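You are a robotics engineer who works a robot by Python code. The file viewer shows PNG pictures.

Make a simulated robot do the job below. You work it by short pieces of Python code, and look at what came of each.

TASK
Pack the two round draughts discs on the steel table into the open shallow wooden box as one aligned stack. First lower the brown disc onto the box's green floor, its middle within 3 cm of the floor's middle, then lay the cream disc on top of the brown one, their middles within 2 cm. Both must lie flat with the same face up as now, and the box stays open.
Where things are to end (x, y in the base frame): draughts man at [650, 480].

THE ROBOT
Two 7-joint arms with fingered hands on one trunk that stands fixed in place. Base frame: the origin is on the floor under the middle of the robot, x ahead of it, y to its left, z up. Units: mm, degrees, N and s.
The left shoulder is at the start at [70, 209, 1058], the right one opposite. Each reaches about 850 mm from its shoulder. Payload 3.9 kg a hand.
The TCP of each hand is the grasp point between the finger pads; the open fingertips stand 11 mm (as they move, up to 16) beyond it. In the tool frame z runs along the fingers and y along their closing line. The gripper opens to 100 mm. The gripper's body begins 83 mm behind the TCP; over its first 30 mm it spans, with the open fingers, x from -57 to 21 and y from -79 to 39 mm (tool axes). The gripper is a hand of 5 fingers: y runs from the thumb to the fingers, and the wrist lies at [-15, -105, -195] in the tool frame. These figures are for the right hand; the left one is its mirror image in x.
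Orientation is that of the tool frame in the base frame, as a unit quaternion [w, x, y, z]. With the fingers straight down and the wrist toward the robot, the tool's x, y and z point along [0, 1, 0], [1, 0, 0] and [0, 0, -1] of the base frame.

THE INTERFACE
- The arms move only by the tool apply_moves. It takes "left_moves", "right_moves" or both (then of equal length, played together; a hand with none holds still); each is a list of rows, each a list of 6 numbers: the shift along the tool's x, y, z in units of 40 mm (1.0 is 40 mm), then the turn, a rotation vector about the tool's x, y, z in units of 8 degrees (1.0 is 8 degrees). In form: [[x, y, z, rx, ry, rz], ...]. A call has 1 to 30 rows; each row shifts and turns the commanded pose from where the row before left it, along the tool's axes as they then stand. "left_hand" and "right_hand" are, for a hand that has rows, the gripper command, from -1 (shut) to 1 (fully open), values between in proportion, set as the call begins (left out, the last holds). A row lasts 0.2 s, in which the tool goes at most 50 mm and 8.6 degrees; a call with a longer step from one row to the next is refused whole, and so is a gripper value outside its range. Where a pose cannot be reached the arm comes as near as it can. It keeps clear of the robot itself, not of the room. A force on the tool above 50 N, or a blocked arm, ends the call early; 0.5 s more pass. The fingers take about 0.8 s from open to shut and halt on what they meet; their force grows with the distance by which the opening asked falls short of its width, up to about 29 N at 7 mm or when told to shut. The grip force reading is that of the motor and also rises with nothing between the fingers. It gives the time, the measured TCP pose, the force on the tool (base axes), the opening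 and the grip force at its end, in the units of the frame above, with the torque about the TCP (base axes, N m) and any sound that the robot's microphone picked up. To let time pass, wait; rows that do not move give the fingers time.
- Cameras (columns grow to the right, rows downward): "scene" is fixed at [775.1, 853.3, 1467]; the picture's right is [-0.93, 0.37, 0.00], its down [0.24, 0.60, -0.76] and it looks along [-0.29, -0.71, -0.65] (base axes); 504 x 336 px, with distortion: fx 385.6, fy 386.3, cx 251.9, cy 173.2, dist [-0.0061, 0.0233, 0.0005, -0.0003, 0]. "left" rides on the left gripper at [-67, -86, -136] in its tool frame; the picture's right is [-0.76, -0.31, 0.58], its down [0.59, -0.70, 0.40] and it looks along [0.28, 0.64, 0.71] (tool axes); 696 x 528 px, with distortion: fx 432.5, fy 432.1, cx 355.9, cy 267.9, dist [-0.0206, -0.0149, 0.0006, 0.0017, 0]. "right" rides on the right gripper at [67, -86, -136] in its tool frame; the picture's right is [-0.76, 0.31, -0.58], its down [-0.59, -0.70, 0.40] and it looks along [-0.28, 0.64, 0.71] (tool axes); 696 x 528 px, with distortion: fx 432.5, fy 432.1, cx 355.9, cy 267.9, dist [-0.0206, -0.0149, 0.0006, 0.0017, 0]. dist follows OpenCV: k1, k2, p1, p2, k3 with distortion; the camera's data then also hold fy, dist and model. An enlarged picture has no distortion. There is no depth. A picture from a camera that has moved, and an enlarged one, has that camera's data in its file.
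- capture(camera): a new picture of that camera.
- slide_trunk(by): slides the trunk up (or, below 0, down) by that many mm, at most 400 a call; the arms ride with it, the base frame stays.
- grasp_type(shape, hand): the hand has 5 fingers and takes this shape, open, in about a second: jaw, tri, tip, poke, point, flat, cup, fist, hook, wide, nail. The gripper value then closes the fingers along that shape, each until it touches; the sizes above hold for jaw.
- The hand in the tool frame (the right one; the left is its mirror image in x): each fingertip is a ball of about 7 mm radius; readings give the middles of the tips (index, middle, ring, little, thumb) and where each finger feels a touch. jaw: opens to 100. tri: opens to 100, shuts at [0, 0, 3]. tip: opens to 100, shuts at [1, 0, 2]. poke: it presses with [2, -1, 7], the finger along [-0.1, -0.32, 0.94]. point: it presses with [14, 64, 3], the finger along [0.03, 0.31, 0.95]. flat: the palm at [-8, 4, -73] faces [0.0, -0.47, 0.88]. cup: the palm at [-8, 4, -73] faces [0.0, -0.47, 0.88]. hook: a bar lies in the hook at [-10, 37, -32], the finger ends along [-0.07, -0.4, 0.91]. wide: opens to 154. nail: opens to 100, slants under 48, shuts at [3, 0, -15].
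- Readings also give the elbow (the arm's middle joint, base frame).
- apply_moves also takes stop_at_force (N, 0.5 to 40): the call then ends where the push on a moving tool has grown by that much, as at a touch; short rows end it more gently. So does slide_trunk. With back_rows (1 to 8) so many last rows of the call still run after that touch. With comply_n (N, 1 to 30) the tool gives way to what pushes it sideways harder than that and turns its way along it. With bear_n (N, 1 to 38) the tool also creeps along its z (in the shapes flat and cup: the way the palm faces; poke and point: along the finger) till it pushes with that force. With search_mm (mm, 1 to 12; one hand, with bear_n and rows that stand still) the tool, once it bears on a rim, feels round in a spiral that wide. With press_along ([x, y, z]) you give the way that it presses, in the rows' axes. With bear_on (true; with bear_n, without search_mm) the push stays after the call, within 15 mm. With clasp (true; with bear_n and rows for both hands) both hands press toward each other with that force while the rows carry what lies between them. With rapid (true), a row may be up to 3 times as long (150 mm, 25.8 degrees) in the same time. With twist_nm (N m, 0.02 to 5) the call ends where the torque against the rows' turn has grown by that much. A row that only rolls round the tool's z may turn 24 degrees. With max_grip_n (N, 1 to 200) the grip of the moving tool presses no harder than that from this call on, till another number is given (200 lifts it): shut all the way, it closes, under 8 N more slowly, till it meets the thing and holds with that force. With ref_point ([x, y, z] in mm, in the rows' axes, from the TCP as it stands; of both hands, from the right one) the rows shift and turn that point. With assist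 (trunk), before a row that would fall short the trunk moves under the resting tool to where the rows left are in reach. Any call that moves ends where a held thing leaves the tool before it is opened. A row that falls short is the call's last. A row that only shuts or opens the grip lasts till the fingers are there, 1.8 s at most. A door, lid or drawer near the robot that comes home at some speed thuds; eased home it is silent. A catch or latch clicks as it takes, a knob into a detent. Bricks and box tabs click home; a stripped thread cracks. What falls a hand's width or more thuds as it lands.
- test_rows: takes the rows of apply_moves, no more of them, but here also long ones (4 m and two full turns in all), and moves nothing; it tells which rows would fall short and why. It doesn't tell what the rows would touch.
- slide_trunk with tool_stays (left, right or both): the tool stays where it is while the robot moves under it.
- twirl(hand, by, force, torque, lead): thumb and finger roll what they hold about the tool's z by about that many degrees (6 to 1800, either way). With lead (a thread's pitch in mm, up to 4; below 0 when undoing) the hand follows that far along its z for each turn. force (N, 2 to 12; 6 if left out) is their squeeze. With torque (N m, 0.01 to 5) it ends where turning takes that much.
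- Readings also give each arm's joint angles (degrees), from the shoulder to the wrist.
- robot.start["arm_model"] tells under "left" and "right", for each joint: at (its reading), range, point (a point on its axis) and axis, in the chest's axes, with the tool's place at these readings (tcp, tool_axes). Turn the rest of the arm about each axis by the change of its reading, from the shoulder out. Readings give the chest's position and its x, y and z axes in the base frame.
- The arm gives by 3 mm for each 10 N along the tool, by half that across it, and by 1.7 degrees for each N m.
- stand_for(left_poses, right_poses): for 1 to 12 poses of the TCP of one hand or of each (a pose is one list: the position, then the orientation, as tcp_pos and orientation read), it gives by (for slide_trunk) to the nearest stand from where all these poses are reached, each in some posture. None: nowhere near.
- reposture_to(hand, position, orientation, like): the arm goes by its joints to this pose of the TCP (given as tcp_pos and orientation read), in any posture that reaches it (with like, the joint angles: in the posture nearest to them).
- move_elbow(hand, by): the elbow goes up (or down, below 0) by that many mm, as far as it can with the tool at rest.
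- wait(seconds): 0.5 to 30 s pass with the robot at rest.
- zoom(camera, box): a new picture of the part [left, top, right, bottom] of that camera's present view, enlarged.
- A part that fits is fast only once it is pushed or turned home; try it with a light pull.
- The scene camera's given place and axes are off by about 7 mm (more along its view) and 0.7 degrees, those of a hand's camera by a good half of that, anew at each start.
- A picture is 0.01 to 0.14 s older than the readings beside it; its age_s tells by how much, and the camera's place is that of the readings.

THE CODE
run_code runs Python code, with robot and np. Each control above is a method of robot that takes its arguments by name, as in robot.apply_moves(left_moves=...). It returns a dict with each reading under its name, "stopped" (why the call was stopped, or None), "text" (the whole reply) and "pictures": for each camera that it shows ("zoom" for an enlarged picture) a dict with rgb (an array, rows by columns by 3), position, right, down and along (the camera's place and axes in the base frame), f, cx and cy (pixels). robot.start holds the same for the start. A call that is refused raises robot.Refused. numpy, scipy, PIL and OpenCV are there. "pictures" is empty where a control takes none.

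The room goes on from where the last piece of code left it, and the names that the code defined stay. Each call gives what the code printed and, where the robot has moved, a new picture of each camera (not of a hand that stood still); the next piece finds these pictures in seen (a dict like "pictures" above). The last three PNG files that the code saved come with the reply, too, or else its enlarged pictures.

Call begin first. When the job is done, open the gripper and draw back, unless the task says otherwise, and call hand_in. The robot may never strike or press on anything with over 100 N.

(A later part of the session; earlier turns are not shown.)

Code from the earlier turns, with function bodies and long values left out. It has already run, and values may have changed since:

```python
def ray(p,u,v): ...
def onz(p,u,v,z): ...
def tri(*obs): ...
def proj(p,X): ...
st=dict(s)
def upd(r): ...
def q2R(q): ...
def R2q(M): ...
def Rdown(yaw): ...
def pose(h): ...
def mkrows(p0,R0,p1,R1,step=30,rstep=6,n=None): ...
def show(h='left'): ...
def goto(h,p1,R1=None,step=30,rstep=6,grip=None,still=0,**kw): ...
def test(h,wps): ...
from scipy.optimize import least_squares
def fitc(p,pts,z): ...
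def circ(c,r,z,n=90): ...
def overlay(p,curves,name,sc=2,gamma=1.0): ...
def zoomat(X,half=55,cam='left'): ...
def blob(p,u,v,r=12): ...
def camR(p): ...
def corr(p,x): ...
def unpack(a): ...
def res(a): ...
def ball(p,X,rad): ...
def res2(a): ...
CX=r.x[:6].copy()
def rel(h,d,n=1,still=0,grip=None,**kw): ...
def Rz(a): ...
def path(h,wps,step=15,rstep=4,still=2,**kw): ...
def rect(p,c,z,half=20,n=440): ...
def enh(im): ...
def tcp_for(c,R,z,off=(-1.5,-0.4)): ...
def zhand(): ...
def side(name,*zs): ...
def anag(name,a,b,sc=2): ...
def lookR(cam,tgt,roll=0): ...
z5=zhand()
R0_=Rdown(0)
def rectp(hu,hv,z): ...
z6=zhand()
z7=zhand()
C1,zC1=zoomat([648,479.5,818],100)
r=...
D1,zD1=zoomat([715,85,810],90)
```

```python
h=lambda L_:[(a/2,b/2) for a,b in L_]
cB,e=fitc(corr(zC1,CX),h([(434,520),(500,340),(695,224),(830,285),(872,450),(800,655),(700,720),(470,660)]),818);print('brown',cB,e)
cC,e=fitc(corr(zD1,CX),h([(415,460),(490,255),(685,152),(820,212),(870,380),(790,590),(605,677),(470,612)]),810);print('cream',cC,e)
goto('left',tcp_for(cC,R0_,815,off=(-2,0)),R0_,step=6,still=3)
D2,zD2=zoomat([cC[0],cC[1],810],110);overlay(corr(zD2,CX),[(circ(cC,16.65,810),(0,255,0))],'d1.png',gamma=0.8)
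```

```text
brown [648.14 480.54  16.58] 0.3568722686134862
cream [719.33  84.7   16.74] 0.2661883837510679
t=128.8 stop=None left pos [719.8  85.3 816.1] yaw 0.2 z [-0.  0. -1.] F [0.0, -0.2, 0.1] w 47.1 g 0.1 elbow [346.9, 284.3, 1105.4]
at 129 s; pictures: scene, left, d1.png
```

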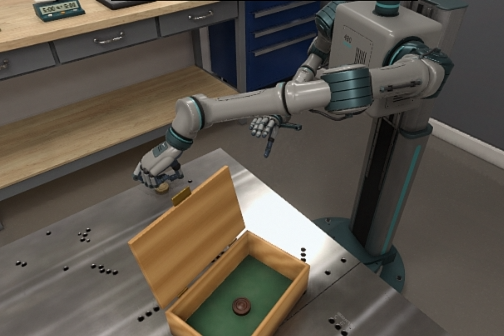

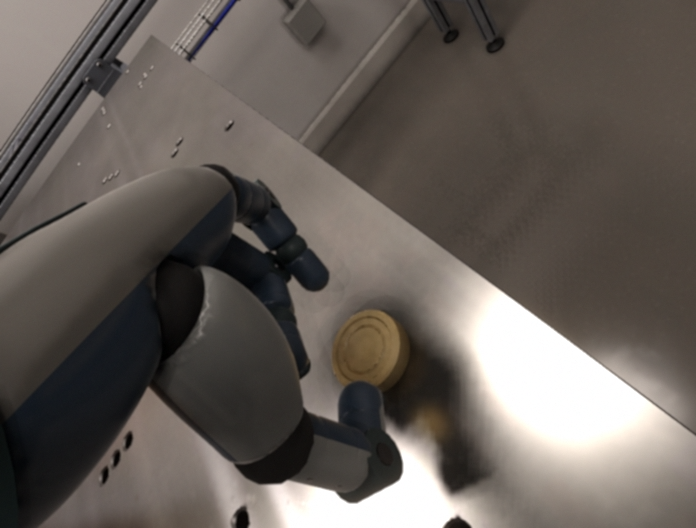

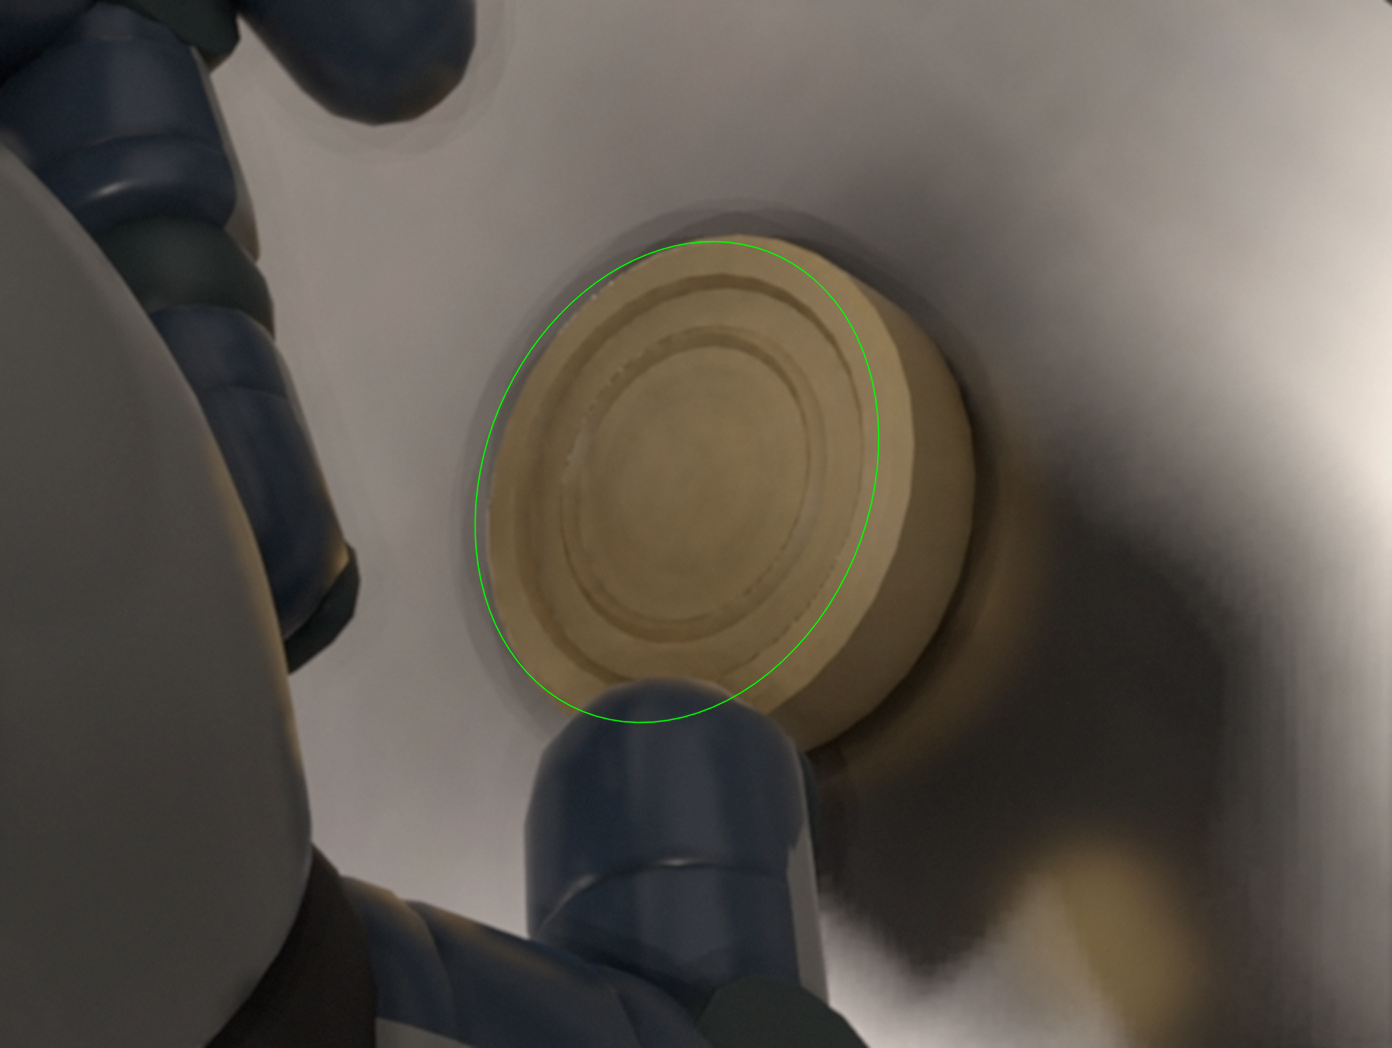

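```python
cC=np.array([719.3,83.8])
goto('left',tcp_for(cC,R0_,803,off=(-2,0)),R0_,step=2,still=2,stop_at_force=2)
if not st['stopped']:
    r=rel('left',[0,0,-14],n=14,stop_at_force=2.0)
print(st['left_fingertips'],r.get('left_touch'))
z8=zhand();side('g.png',z7,z8)
```

```text
t=131.1 stop=None left pos [718.5  88.  803.2] yaw -0.3 z [ 0.   -0.01 -1.  ] F [0.9, 0.6, -0.2] w 47.1 g 0.0 elbow [345.6, 285.5, 1096.4]
t=133.8 stop=stopped in row 11 (left hand): the force on the tool changed by as much as was asked; the commanded pose now lies on the row's line, as far along as the tool got left pos [717.8  86.8 795.9] yaw -0.2 z [-0.   -0.01 -1.  ] F [-0.1, -0.7, -0.7] w 46.7 g 0.1 elbow [347.9, 281.8, 1095.2]
[[-0.9, 29.8, -14.7], [9.0, -12.1, -32.8], [24.3, -16.5, -40.6], [32.4, -15.4, -48.8], [-1.5, -30.0, -13.2]] None
at 134 s; pictures: scene, left, g.png
```

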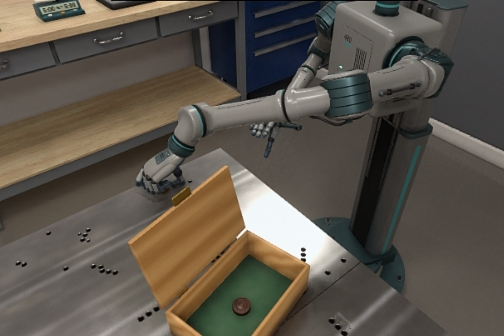

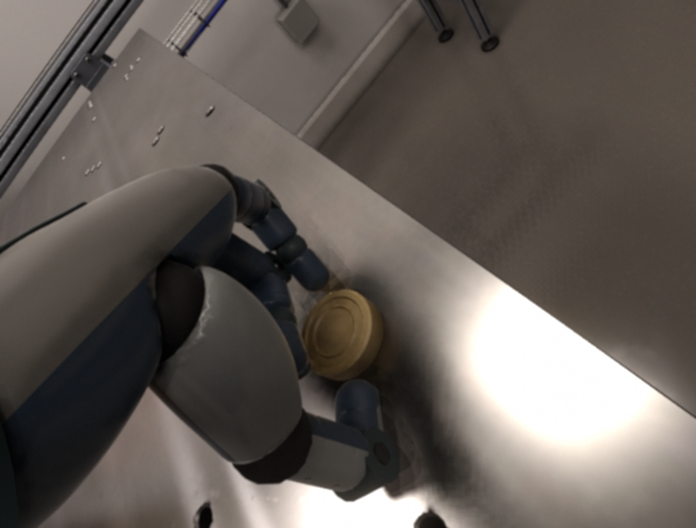

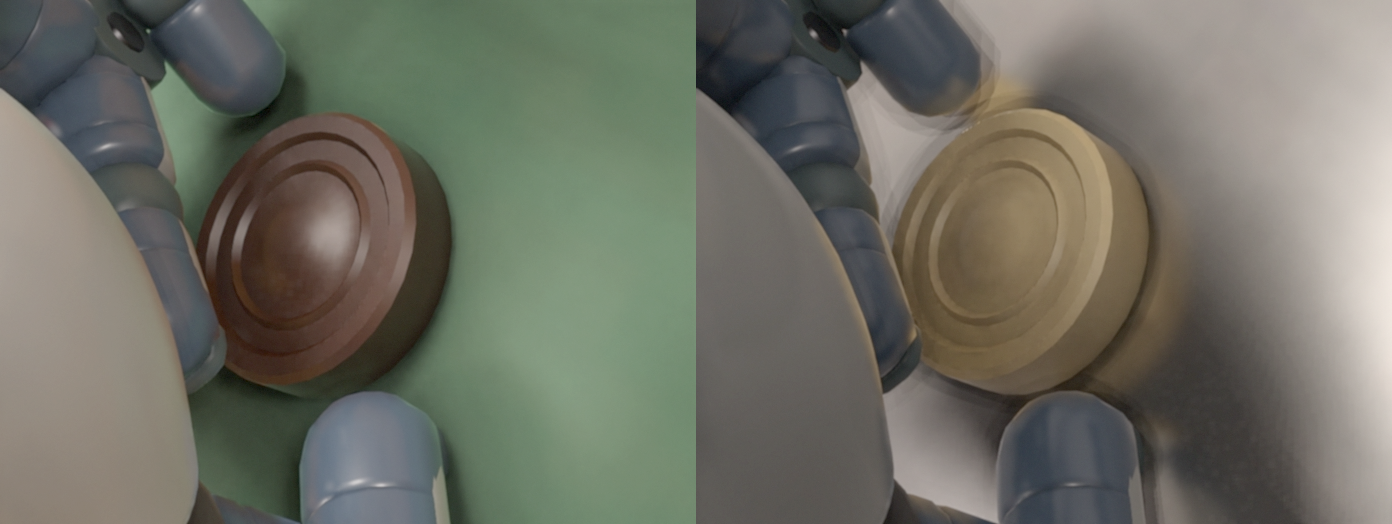

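```python
r=upd(robot.apply_moves(left_moves=[[0]*6]*8,bear_n=3));show();print(r.get('left_touch'),r['left_fingertips'])
r=upd(robot.apply_moves(left_moves=[[0]*6]*8,left_hand=-1,max_grip_n=5,bear_n=3));show();print(r.get('left_touch'),r['left_fingertips'])
z9=zhand()
r=rel('left',[0,0,7],n=3,still=2);print(r.get('left_touch'),r['left_fingertips'])
z10=zhand();side('g.png',z9,z10);anag('an.png',z5,z10)
```

```text
t=135.6 stop=None left pos [717.8  86.9 795.4] yaw -0.3 z [ 0.   -0.01 -1.  ] F [-0.3, 0.2, 2.4] w 46.1 g 0.2 elbow [350.1, 282.6, 1093.5]
[None, None, None, None, [2.1, -23.4, -4.8]] [[-0.9, 29.8, -14.7], [9.0, -12.1, -32.8], [24.3, -16.5, -40.6], [32.4, -15.4, -48.8], [-1.5, -30.0, -13.2]]
t=138.1 stop=None left pos [717.9  86.4 793.1] yaw -0.2 z [ 0.   -0.01 -1.  ] F [1.5, -0.8, 3.8] w 32.2 g 4.8 elbow [350.1, 282.6, 1093.5]
[[-4.8, 19.9, -11.6], None, None, None, [-0.9, -17.7, -11.8]] [[-2.4, 22.7, -14.7], [7.6, -15.8, -46.1], [24.1, -18.5, -53.4], [31.9, -17.4, -59.5], [-2.1, -22.5, -15.0]]
t=139.1 stop=None left pos [717.9  86.6 797.5] yaw -0.2 z [ 0. -0. -1.] F [0.4, 0.7, 0.5] w 31.9 g 5.1 elbow [345.5, 287.8, 1095.0]
[[-2.8, 18.6, -15.4], None, None, None, [-1.0, -17.5, -11.1]] [[-2.4, 22.7, -14.7], [7.6, -15.8, -46.1], [24.1, -18.5, -53.4], [31.9, -17.4, -59.5], [-2.1, -22.5, -15.0]]
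at 139 s; pictures: scene, left, g.png, an.png
```

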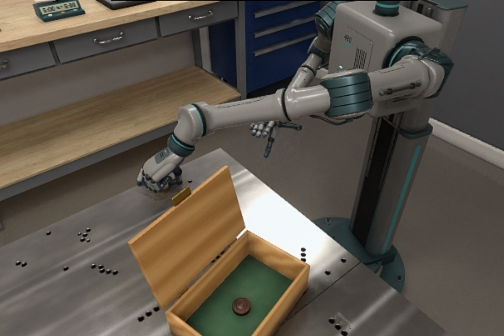

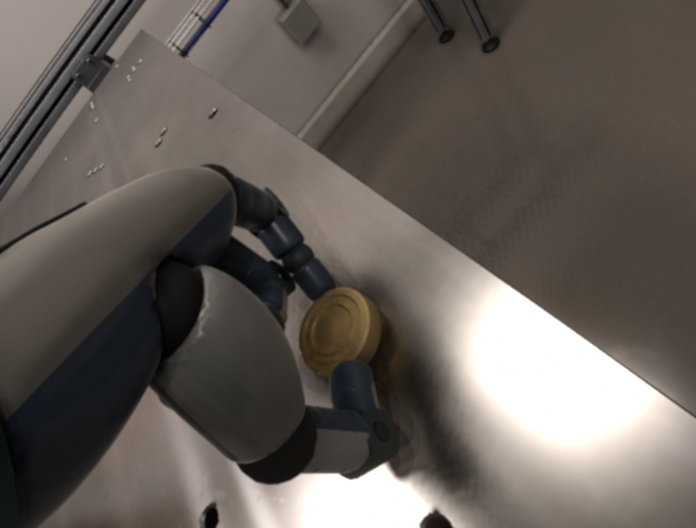

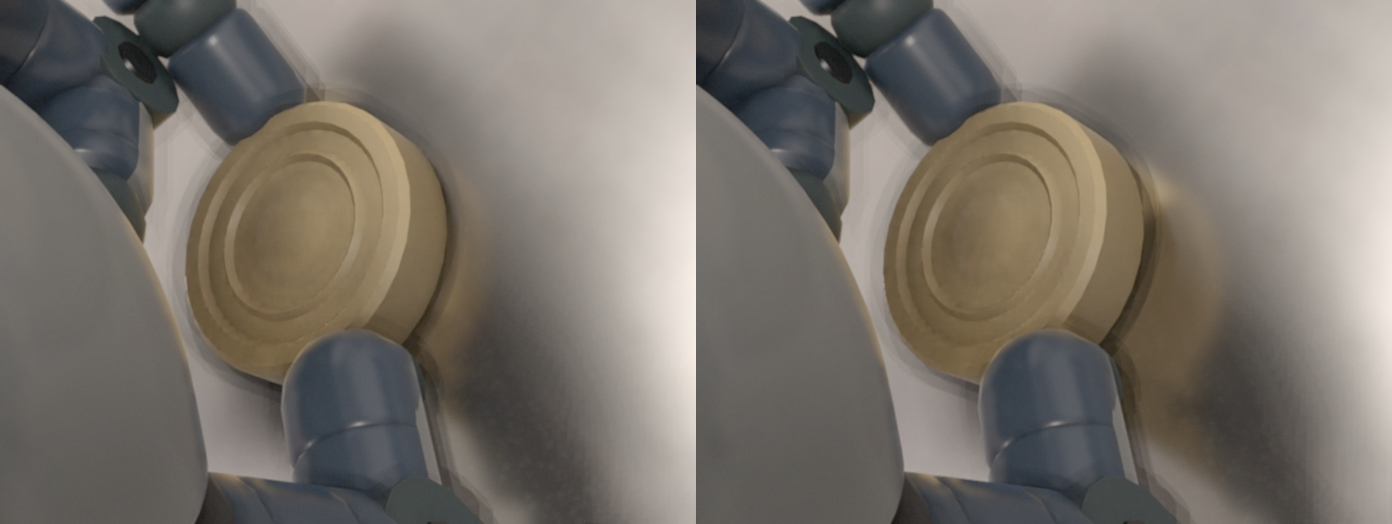

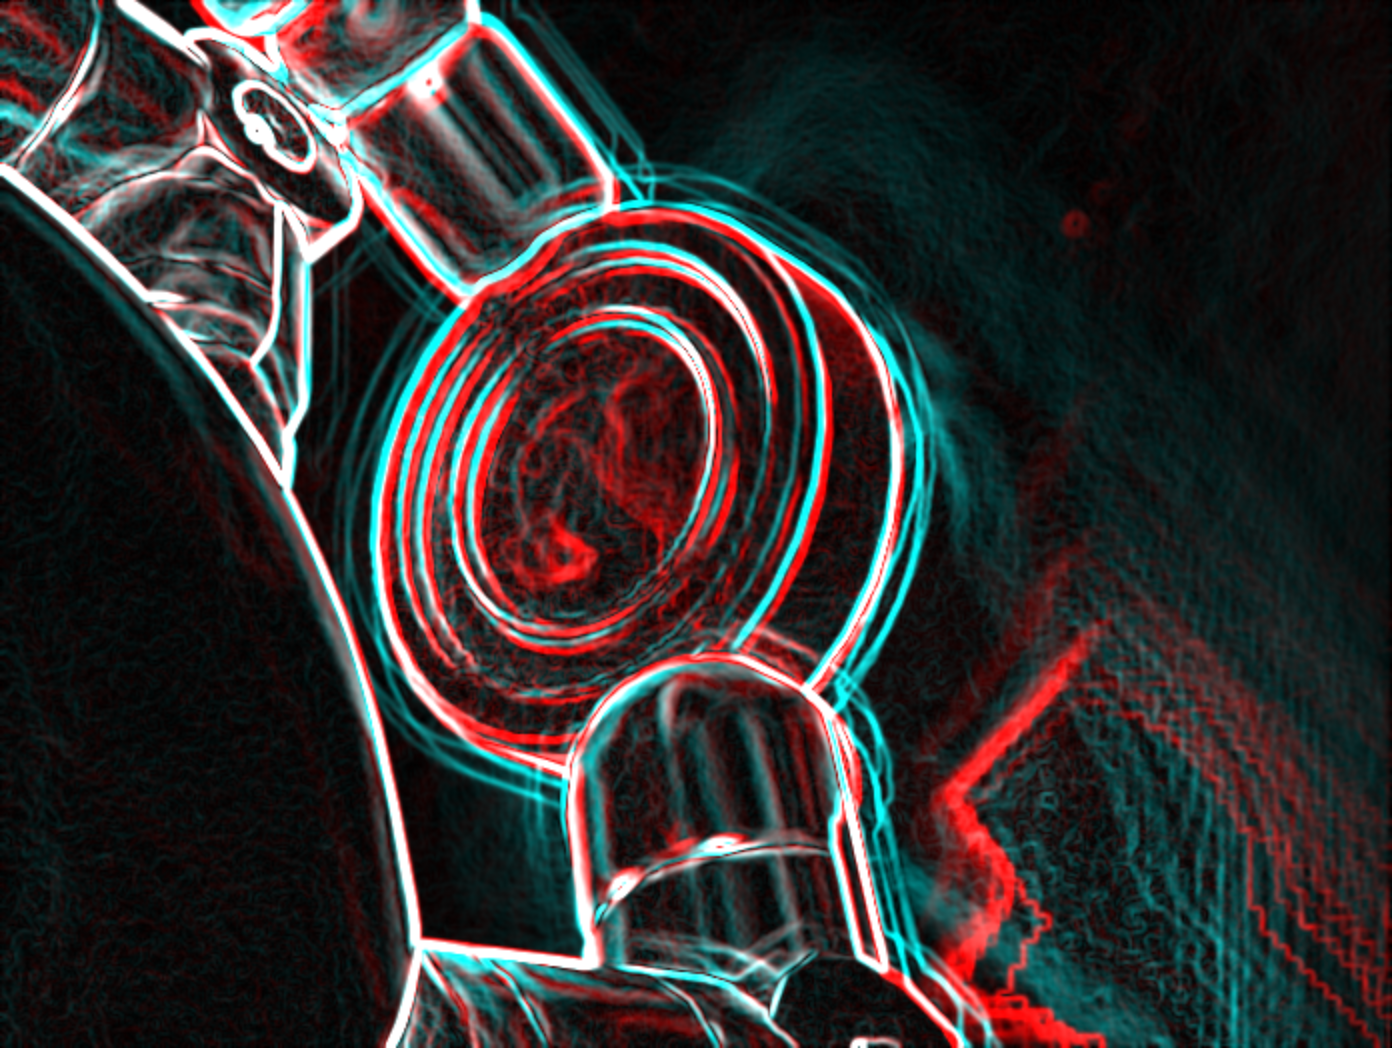

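```python
r=path('left',[([700,92,808],R0_),([600,140,808],R0_),([505,250,808],R0_)],step=14,still=3)
print(r['left_fingertips'])
z11=zhand();anag('an.png',z10,z11)
```

```text
t=144.0 stop=None left pos [506.  249.8 808.8] yaw -0.2 z [-0. -0. -1.] F [-0.5, -0.2, 0.8] w 31.9 g 5.3 elbow [158.2, 482.4, 1094.3]
[[-2.6, 18.0, -13.9], None, None, None, [-1.2, -17.0, -11.9]]
[[-2.4, 22.7, -14.7], [7.6, -15.8, -46.1], [24.1, -18.5, -53.4], [31.9, -17.4, -59.5], [-2.1, -22.5, -15.0]]
at 144 s; pictures: scene, left, an.png
```

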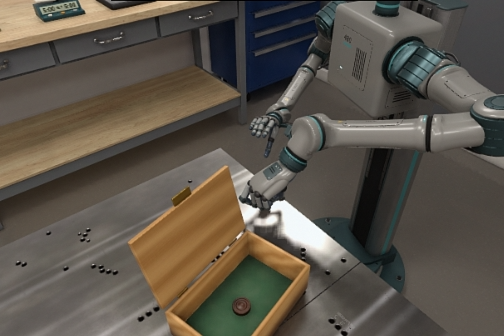

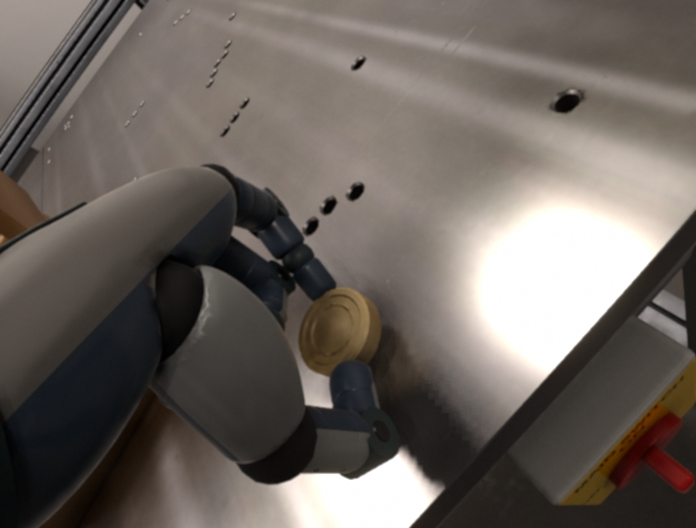

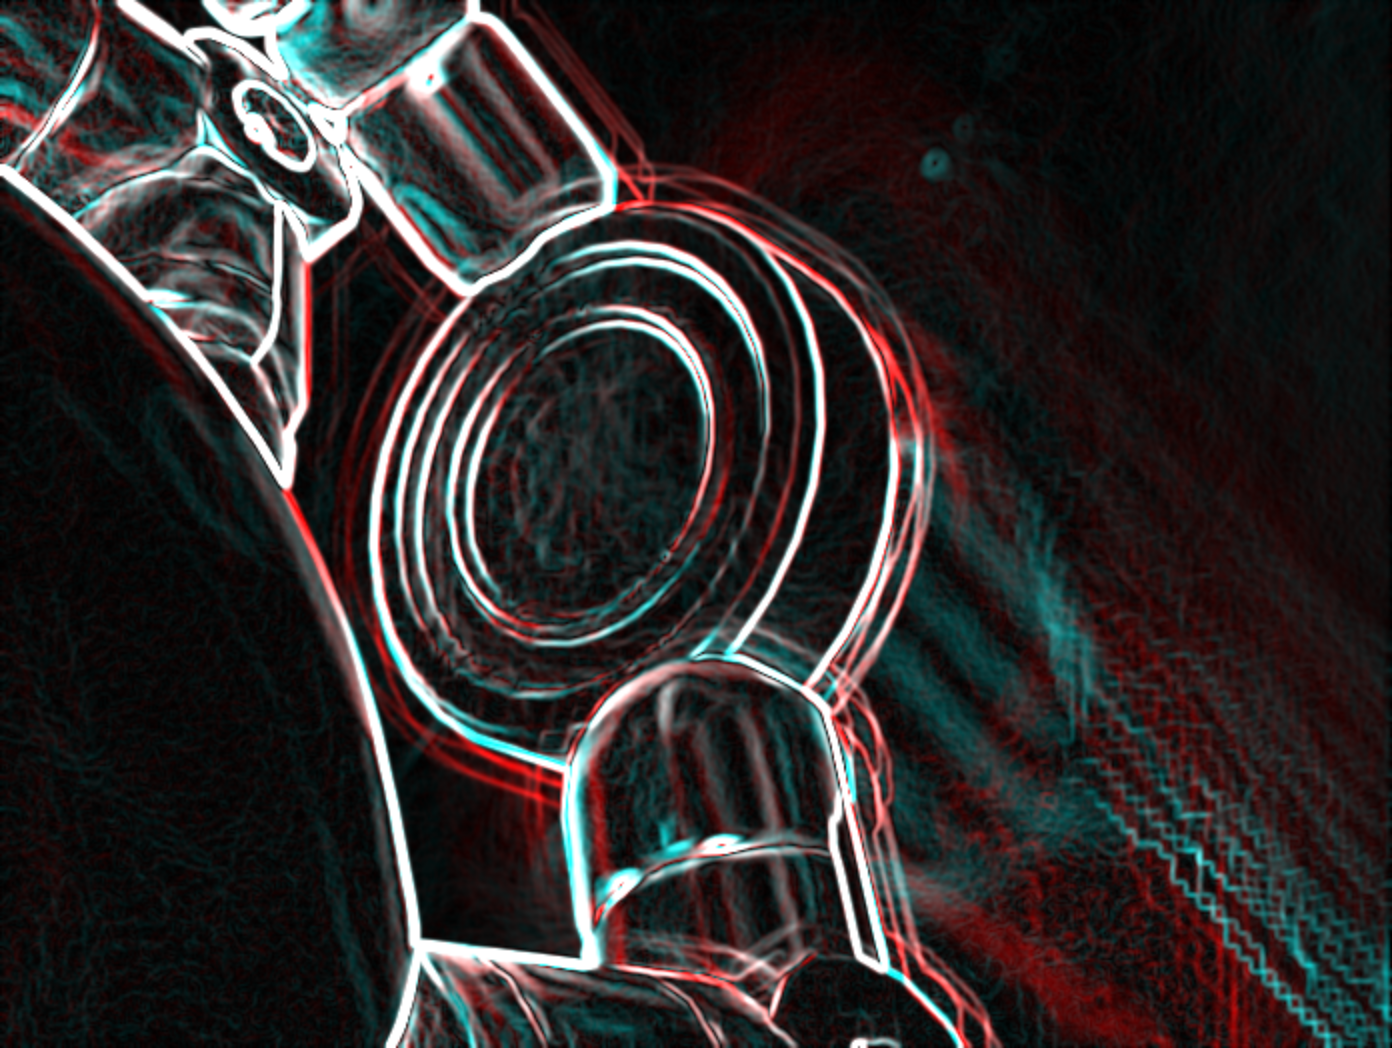

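```python
r=path('left',[([500,290,860],R0_),([500,340,905],R0_),([500,420,905],R0_),([560,475,905],R0_),([648,482,905],R0_)],step=12)
if not r['stopped']:
    r=goto('left',[648.2,482,835],R0_,step=5,still=3,stop_at_force=3);print(r.get('left_touch'))
z12=zhand()
q=corr(z12,CX);P_,M_=pose('left')
ch=P_+M_@np.array([-1.8,0,-16])
overlay(q,[(circ(cB,16.65,818),(0,255,0)),(circ(ch,16.65,ch[2]),(255,0,0))],'o.png',gamma=0.7)
```

```text
t=151.9 stop=None left pos [646.6 481.  907.2] yaw 0.3 z [-0.  0. -1.] F [-0.5, 0.0, -0.2] w 32.1 g 5.0 elbow [204.5, 454.6, 1125.7]
[[-2.5, 17.3, -14.1], None, None, None, [-1.3, -16.8, -12.4]]
t=155.7 stop=None left pos [649.9 483.4 835.6] yaw -0.2 z [ 0.  0. -1.] F [-0.4, -1.6, 0.4] w 32.1 g 4.5 elbow [215.4, 451.4, 1101.4]
[[-2.3, 17.5, -13.8], None, None, None, [-1.5, -16.5, -12.3]]
at 156 s; pictures: scene, left, o.png
```

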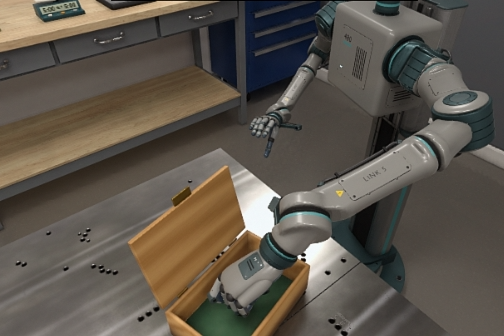

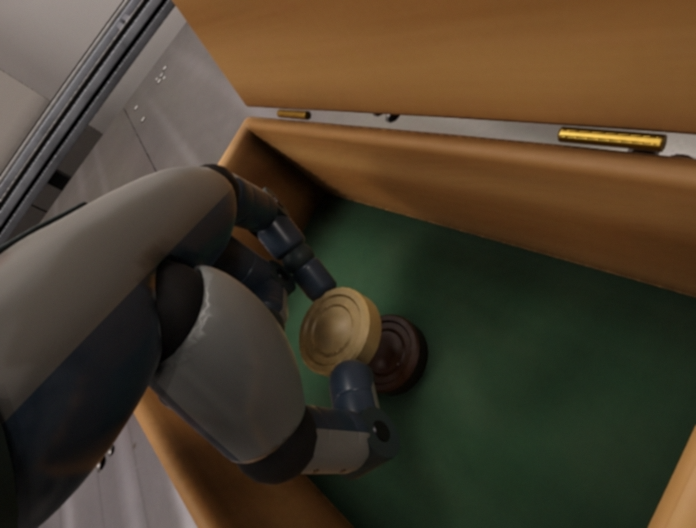

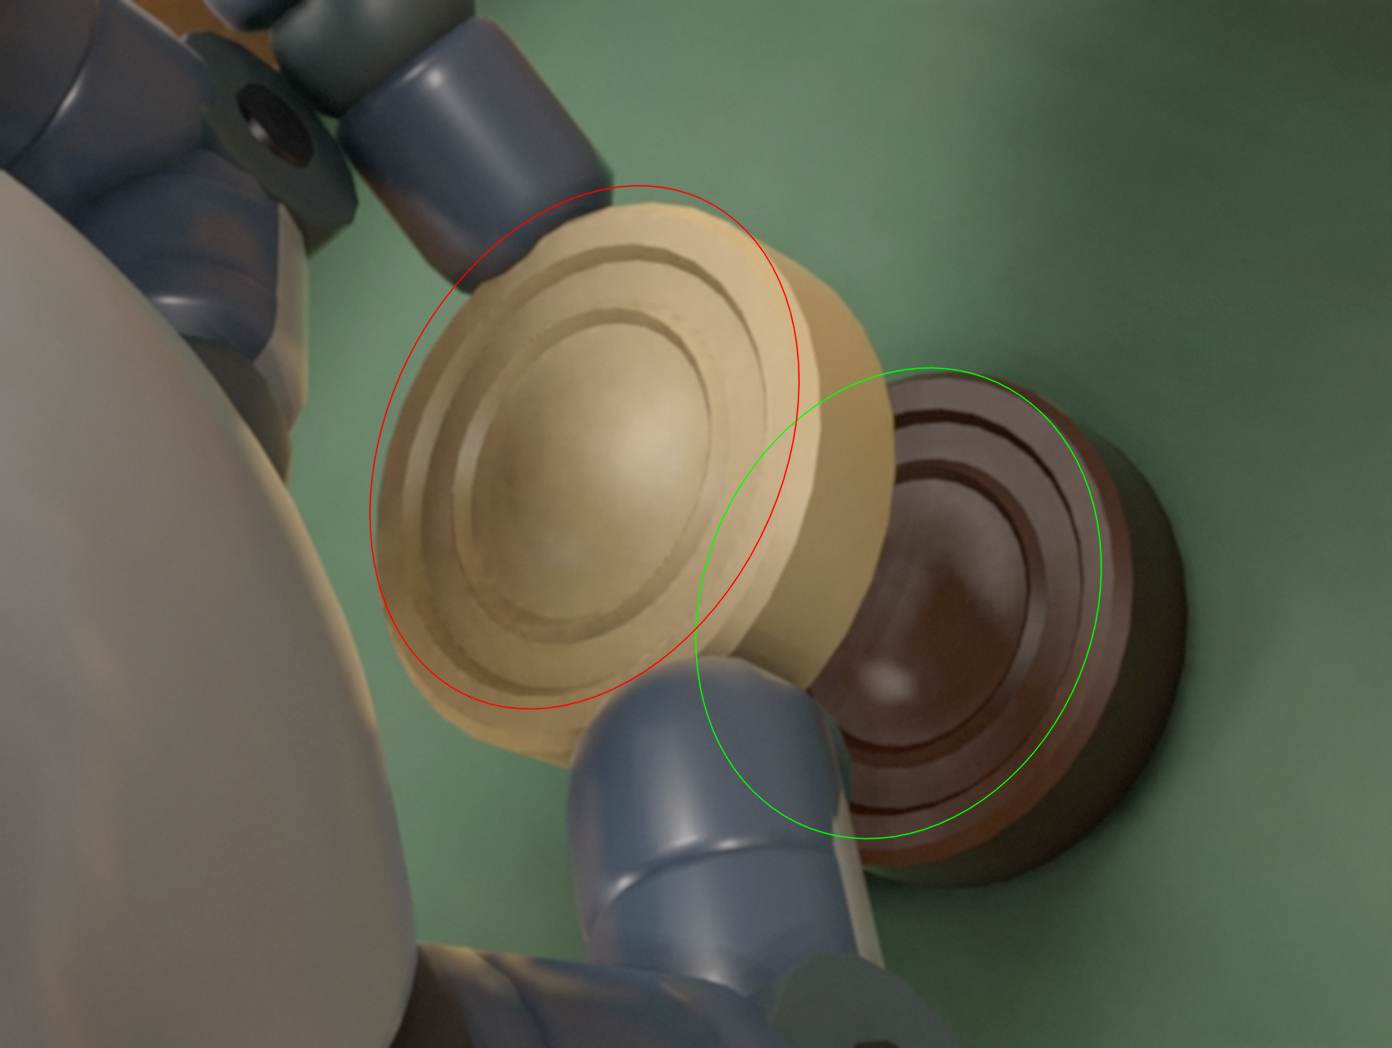

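```python
cr_,e1=fitc(q,h([(378,540),(420,360),(650,207),(770,270),(801,410),(755,585),(440,715),(530,742)]),P_[2]+16)
br_,e2=fitc(q,h([(940,377),(1065,425),(1112,570),(1050,755),(880,849)]),818)
print(cr_,e1,br_,e2,'offset',br_[:2]-cr_[:2], 'held in tool',M_.T@(np.r_[cr_[:2],P_[2]+16]-P_))
off=br_[:2]-cr_[:2]
tgt=P_[:2]+off;print(tgt)
r=goto('left',[tgt[0],tgt[1],818],R0_,step=2.5,still=3,stop_at_force=2)
z13=zhand()
q=corr(z13,CX);P2,M2=pose('left')
held=M_.T@(np.r_[cr_[:2],P_[2]+16]-P_)
ch=P2+M2@held
overlay(q,[(circ(br_,16.65,818),(0,255,0)),(circ(br_,17.65,809),(0,255,255)),(circ(ch,16.65,ch[2]),(255,0,0)),(circ(ch,17.65,809),(255,255,0))],'o.png',gamma=0.7)
print(ch)
```

```text
[647.97 481.85  16.72] 0.5598100254357874 [647.04 479.93  16.63] 0.32867494739566894 offset [-0.93 -1.92] held in tool [ -1.51  -1.88 -16.01]
[648.97 481.48]
t=158.1 stop=None left pos [647.6 481.1 817.5] yaw -0.2 z [ 0.  0. -1.] F [0.4, 0.8, -0.8] w 30.1 g 5.3 elbow [219.2, 456.9, 1098.0]
[645.67 479.55 833.5 ]
at 158 s; pictures: scene, left, o.png
```

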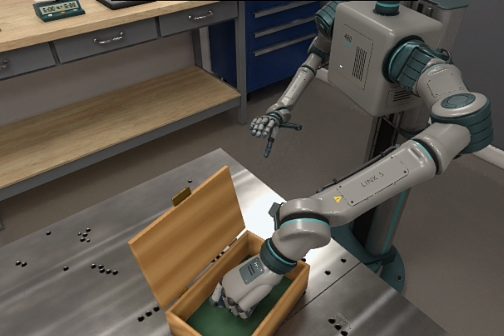

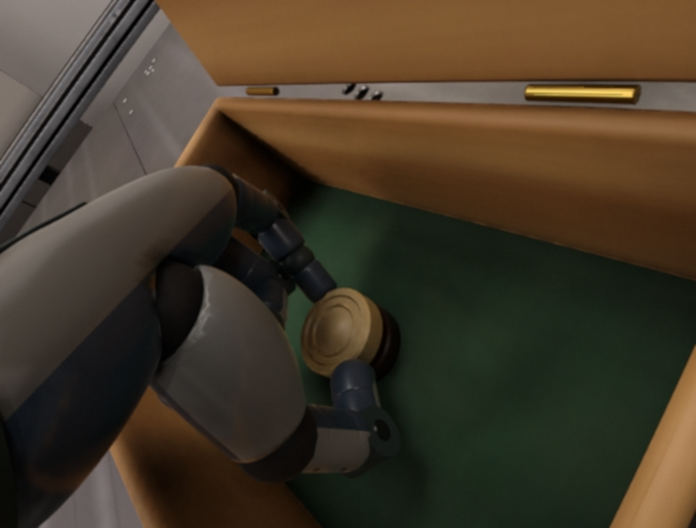

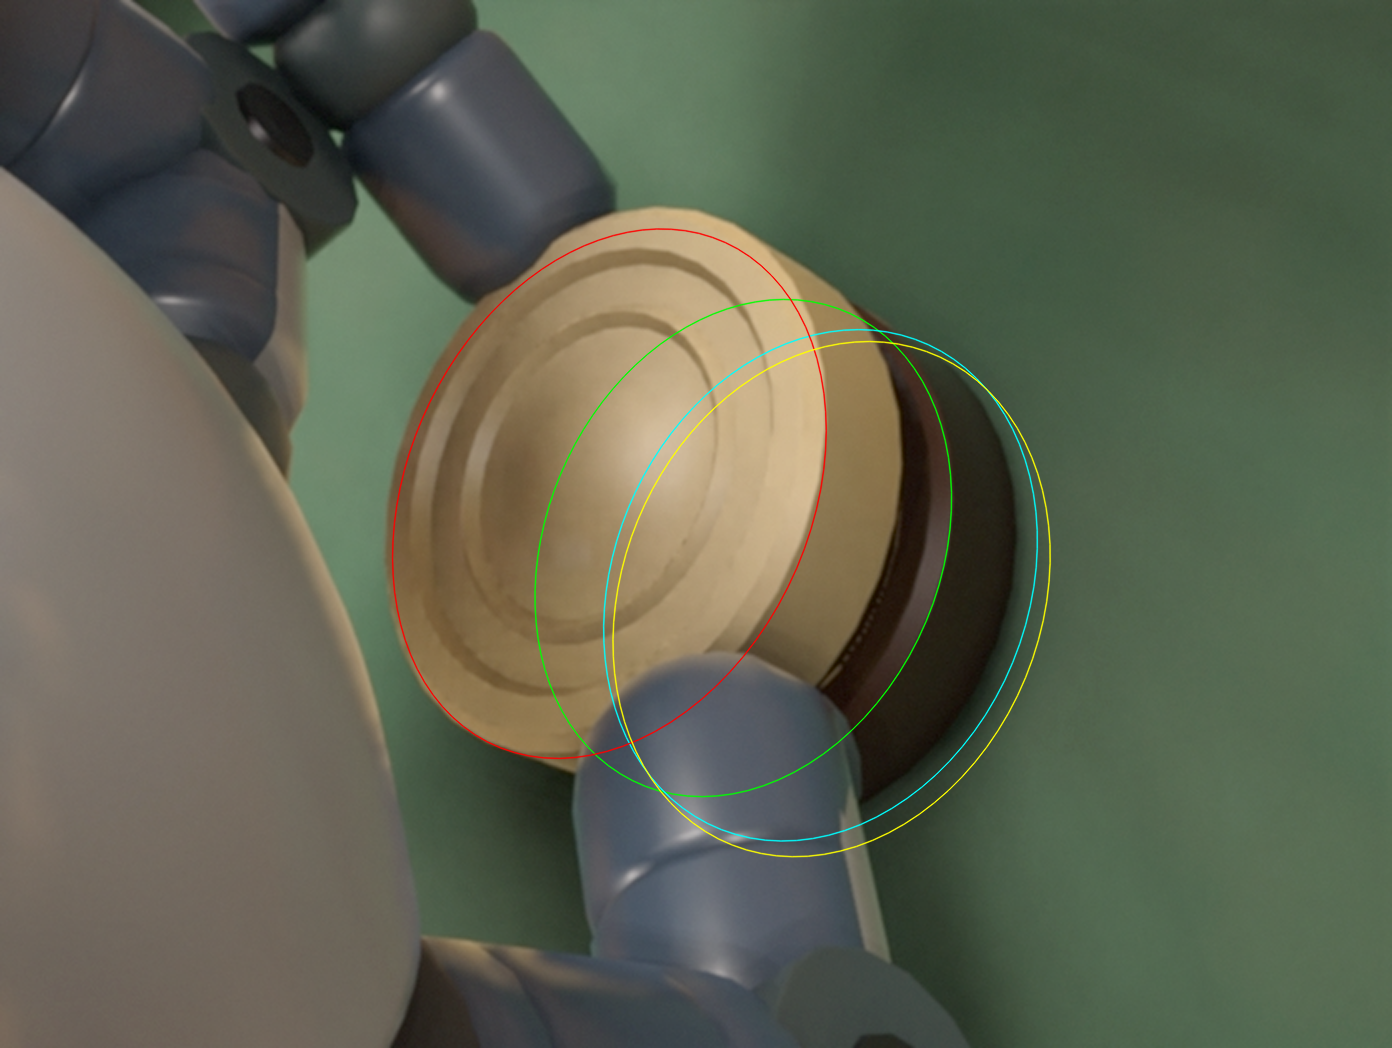

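```python
r=rel('left',[1.5,0.7,0],n=2,still=1)
r=rel('left',[0,0,-9],n=18,stop_at_force=1.5)
print(r.get('left_touch'),r['left_fingertips'])
z14=zhand();overlay(z14,[],'o.png',gamma=0.6)
```

```text
t=158.8 stop=None left pos [649.1 481.5 816.7] yaw -0.2 z [ 0.  0. -1.] F [-1.0, 0.0, -0.1] w 30.0 g 4.8 elbow [218.8, 454.4, 1098.7]
t=161.8 stop=stopped in row 12 (left hand): the force on the tool changed by as much as was asked; the commanded pose now lies on the row's line, as far along as the tool got left pos [649.5 484.3 812.9] yaw -0.2 z [ 0.  0. -1.] F [-0.3, -0.1, 1.0] w 30.1 g 4.7 elbow [221.2, 454.4, 1094.5]
[[-3.0, 18.5, -13.7], None, None, None, [-1.0, -16.5, -10.4]] [[-0.9, 23.3, -13.2], [7.6, -15.8, -46.1], [24.1, -18.5, -53.4], [31.9, -17.4, -59.5], [-2.9, -23.2, -14.8]]
at 162 s; pictures: scene, left, o.png
```

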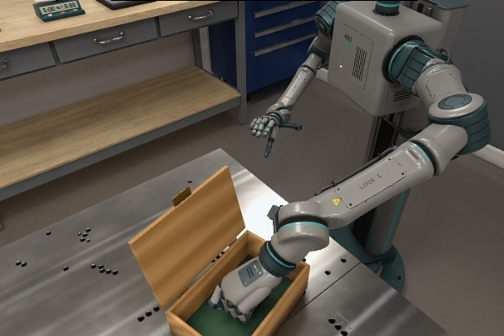

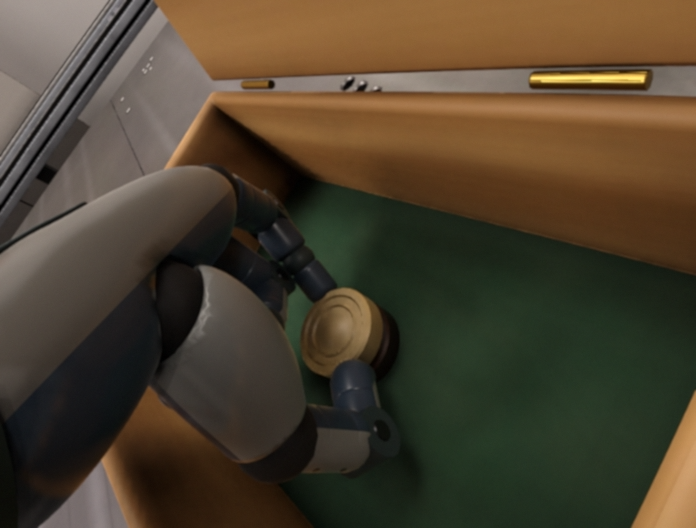

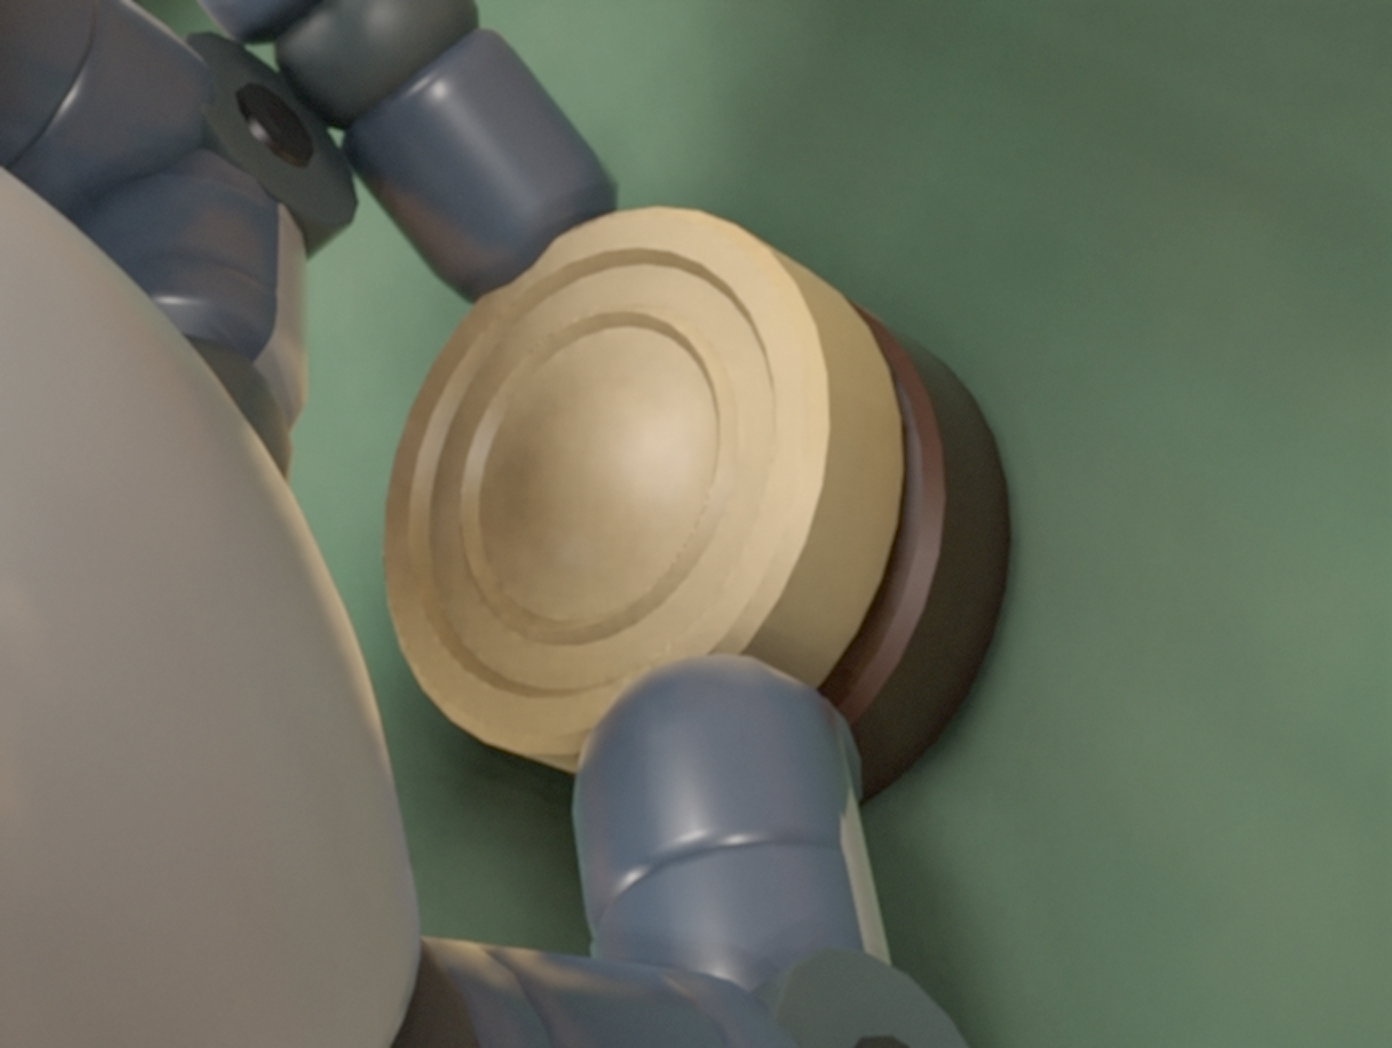

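```python
q=corr(z14,CX)
def fitr(p,pts,z,rad):
    X=np.array([onz(p,u,v,z) for u,v in pts])
    o=np.array(p['position']);g=X.mean(0)[:2];d=g-o[:2];g=g+10*d/np.linalg.norm(d)
    r=least_squares(lambda a: np.hypot(X[:,0]-a[0],X[:,1]-a[1])-rad,g); return r.x,np.abs(r.fun).max()
c1,e1=fitr(q,h([(800,280),(829,410),(812,530),(775,608),(745,650)]),827,17.65)
c2,e2=fitr(q,h([(903,345),(935,410),(945,490),(930,590),(900,660),(855,722)]),817,17.65)
print(c1,e1,c2,e2,c2-c1)
```

```text
[650.   481.93] 0.23499946574327168 [647.83 480.99] 0.056718776086434275 [-2.17 -0.94]
at 162 s; pictures: none, as the robot has not moved
```

```python
p0,M0=pose('left')
rows=mkrows(p0,M0,p0+[0,0,3],M0,n=2)+[[0]*6]+mkrows(p0,M0,p0+[-1.8,-1.2,0],M0,n=2)+[[0]*6]*2
r=upd(robot.apply_moves(left_moves=rows));show()
r=rel('left',[0,0,-7],n=14,stop_at_force=1.5)
print(r.get('left_touch'))
z15=zhand();overlay(z15,[],'o.png',gamma=0.6)
```

```text
t=163.3 stop=None left pos [647.8 481.5 815. ] yaw -0.2 z [ 0.  0. -1.] F [-0.6, -0.7, 0.4] w 30.1 g 5.1 elbow [218.2, 454.7, 1096.0]
t=166.1 stop=stopped in row 11 (left hand): the force on the tool changed by as much as was asked; the commanded pose now lies on the row's line, as far along as the tool got left pos [648.1 482.5 811.3] yaw -0.2 z [ 0.  0. -1.] F [-0.1, 0.1, 1.1] w 30.2 g 5.2 elbow [216.9, 453.8, 1097.2]
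[[-3.2, 18.0, -14.0], None, None, None, [-0.8, -16.7, -11.3]]
at 166 s; pictures: scene, o.png
```

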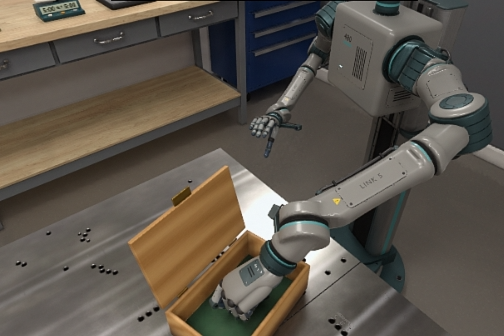

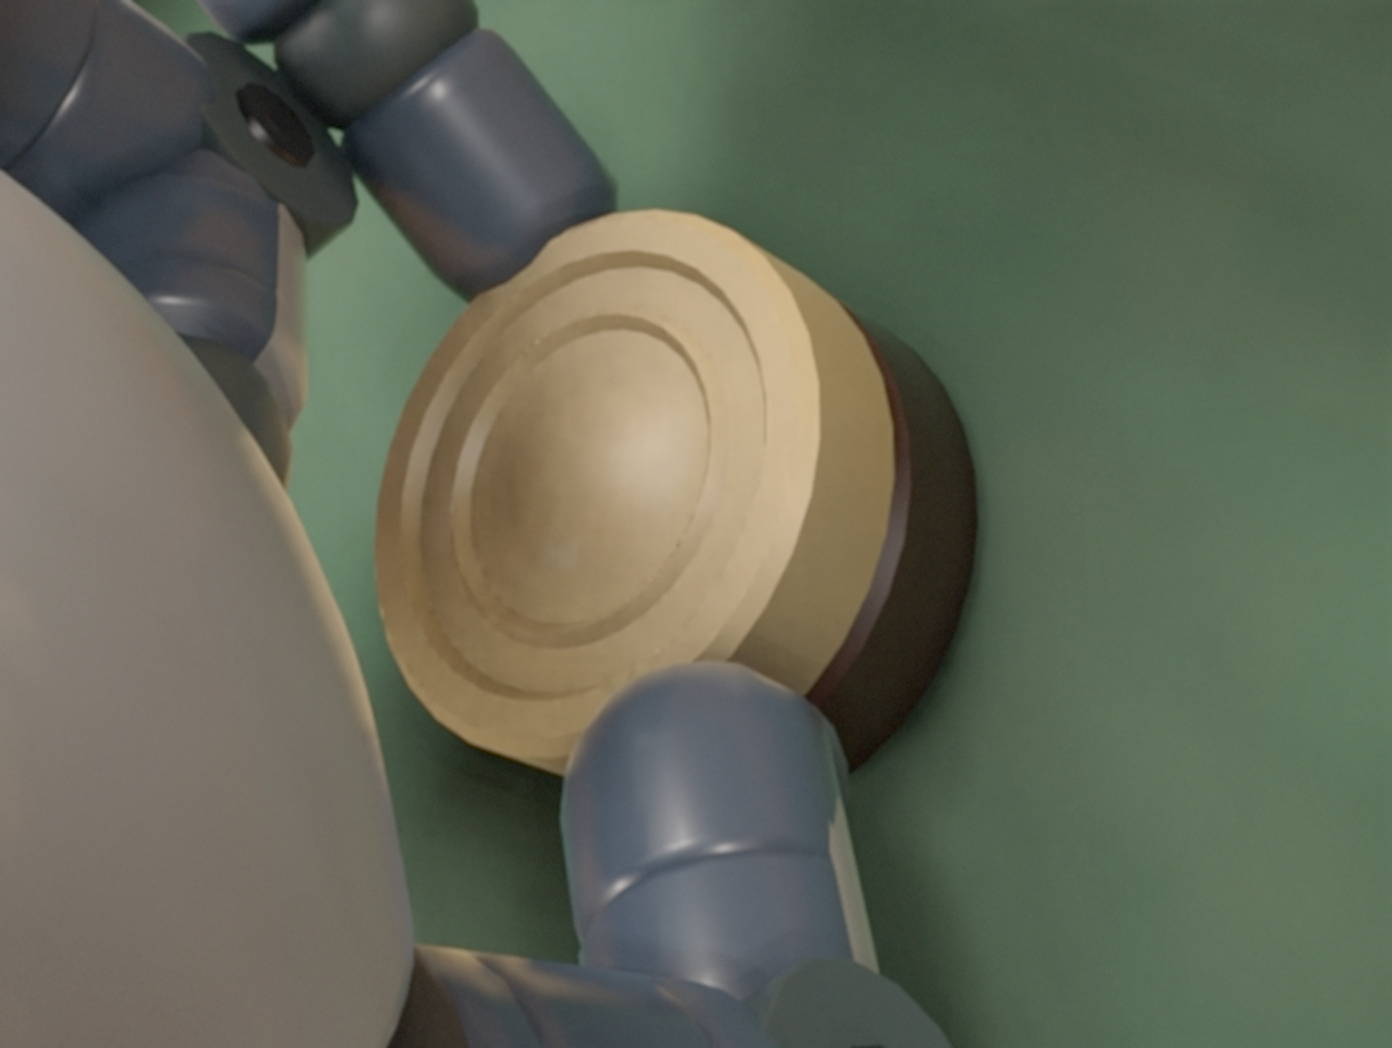

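```python
r=upd(robot.apply_moves(left_moves=[[0]*6]*4,left_hand=-0.25));show();print(r.get('left_touch'))
r=upd(robot.apply_moves(left_moves=[[0]*6]*4,left_hand=-0.05));show();print(r.get('left_touch'),r['left_fingertips'])
z16=zhand()
if not r.get('left_touch'):
    r=rel('left',[0,0,30],n=8,still=2)
z17=zhand();side('g.png',z16,z17)
```

```text
t=167.8 stop=None left pos [648.2 482.5 811.1] yaw -0.2 z [ 0.  0. -1.] F [-1.1, 0.1, 0.9] w 36.3 g 0.0 elbow [216.9, 453.8, 1097.2]
None
t=169.0 stop=None left pos [648.2 482.5 811.2] yaw -0.2 z [ 0.  0. -1.] F [0.5, -0.1, 0.1] w 46.9 g 0.1 elbow [216.9, 453.8, 1097.2]
None [[-1.5, 30.9, -14.0], [8.5, -11.4, -32.5], [24.2, -17.1, -40.6], [32.5, -15.6, -49.0], [-0.6, -30.6, -13.8]]
t=171.1 stop=None left pos [647.3 481.6 841. ] yaw -0.2 z [ 0.  0. -1.] F [-0.9, 0.1, -0.4] w 46.9 g 0.0 elbow [214.6, 454.2, 1107.9]
at 171 s; pictures: scene, left, g.png
```

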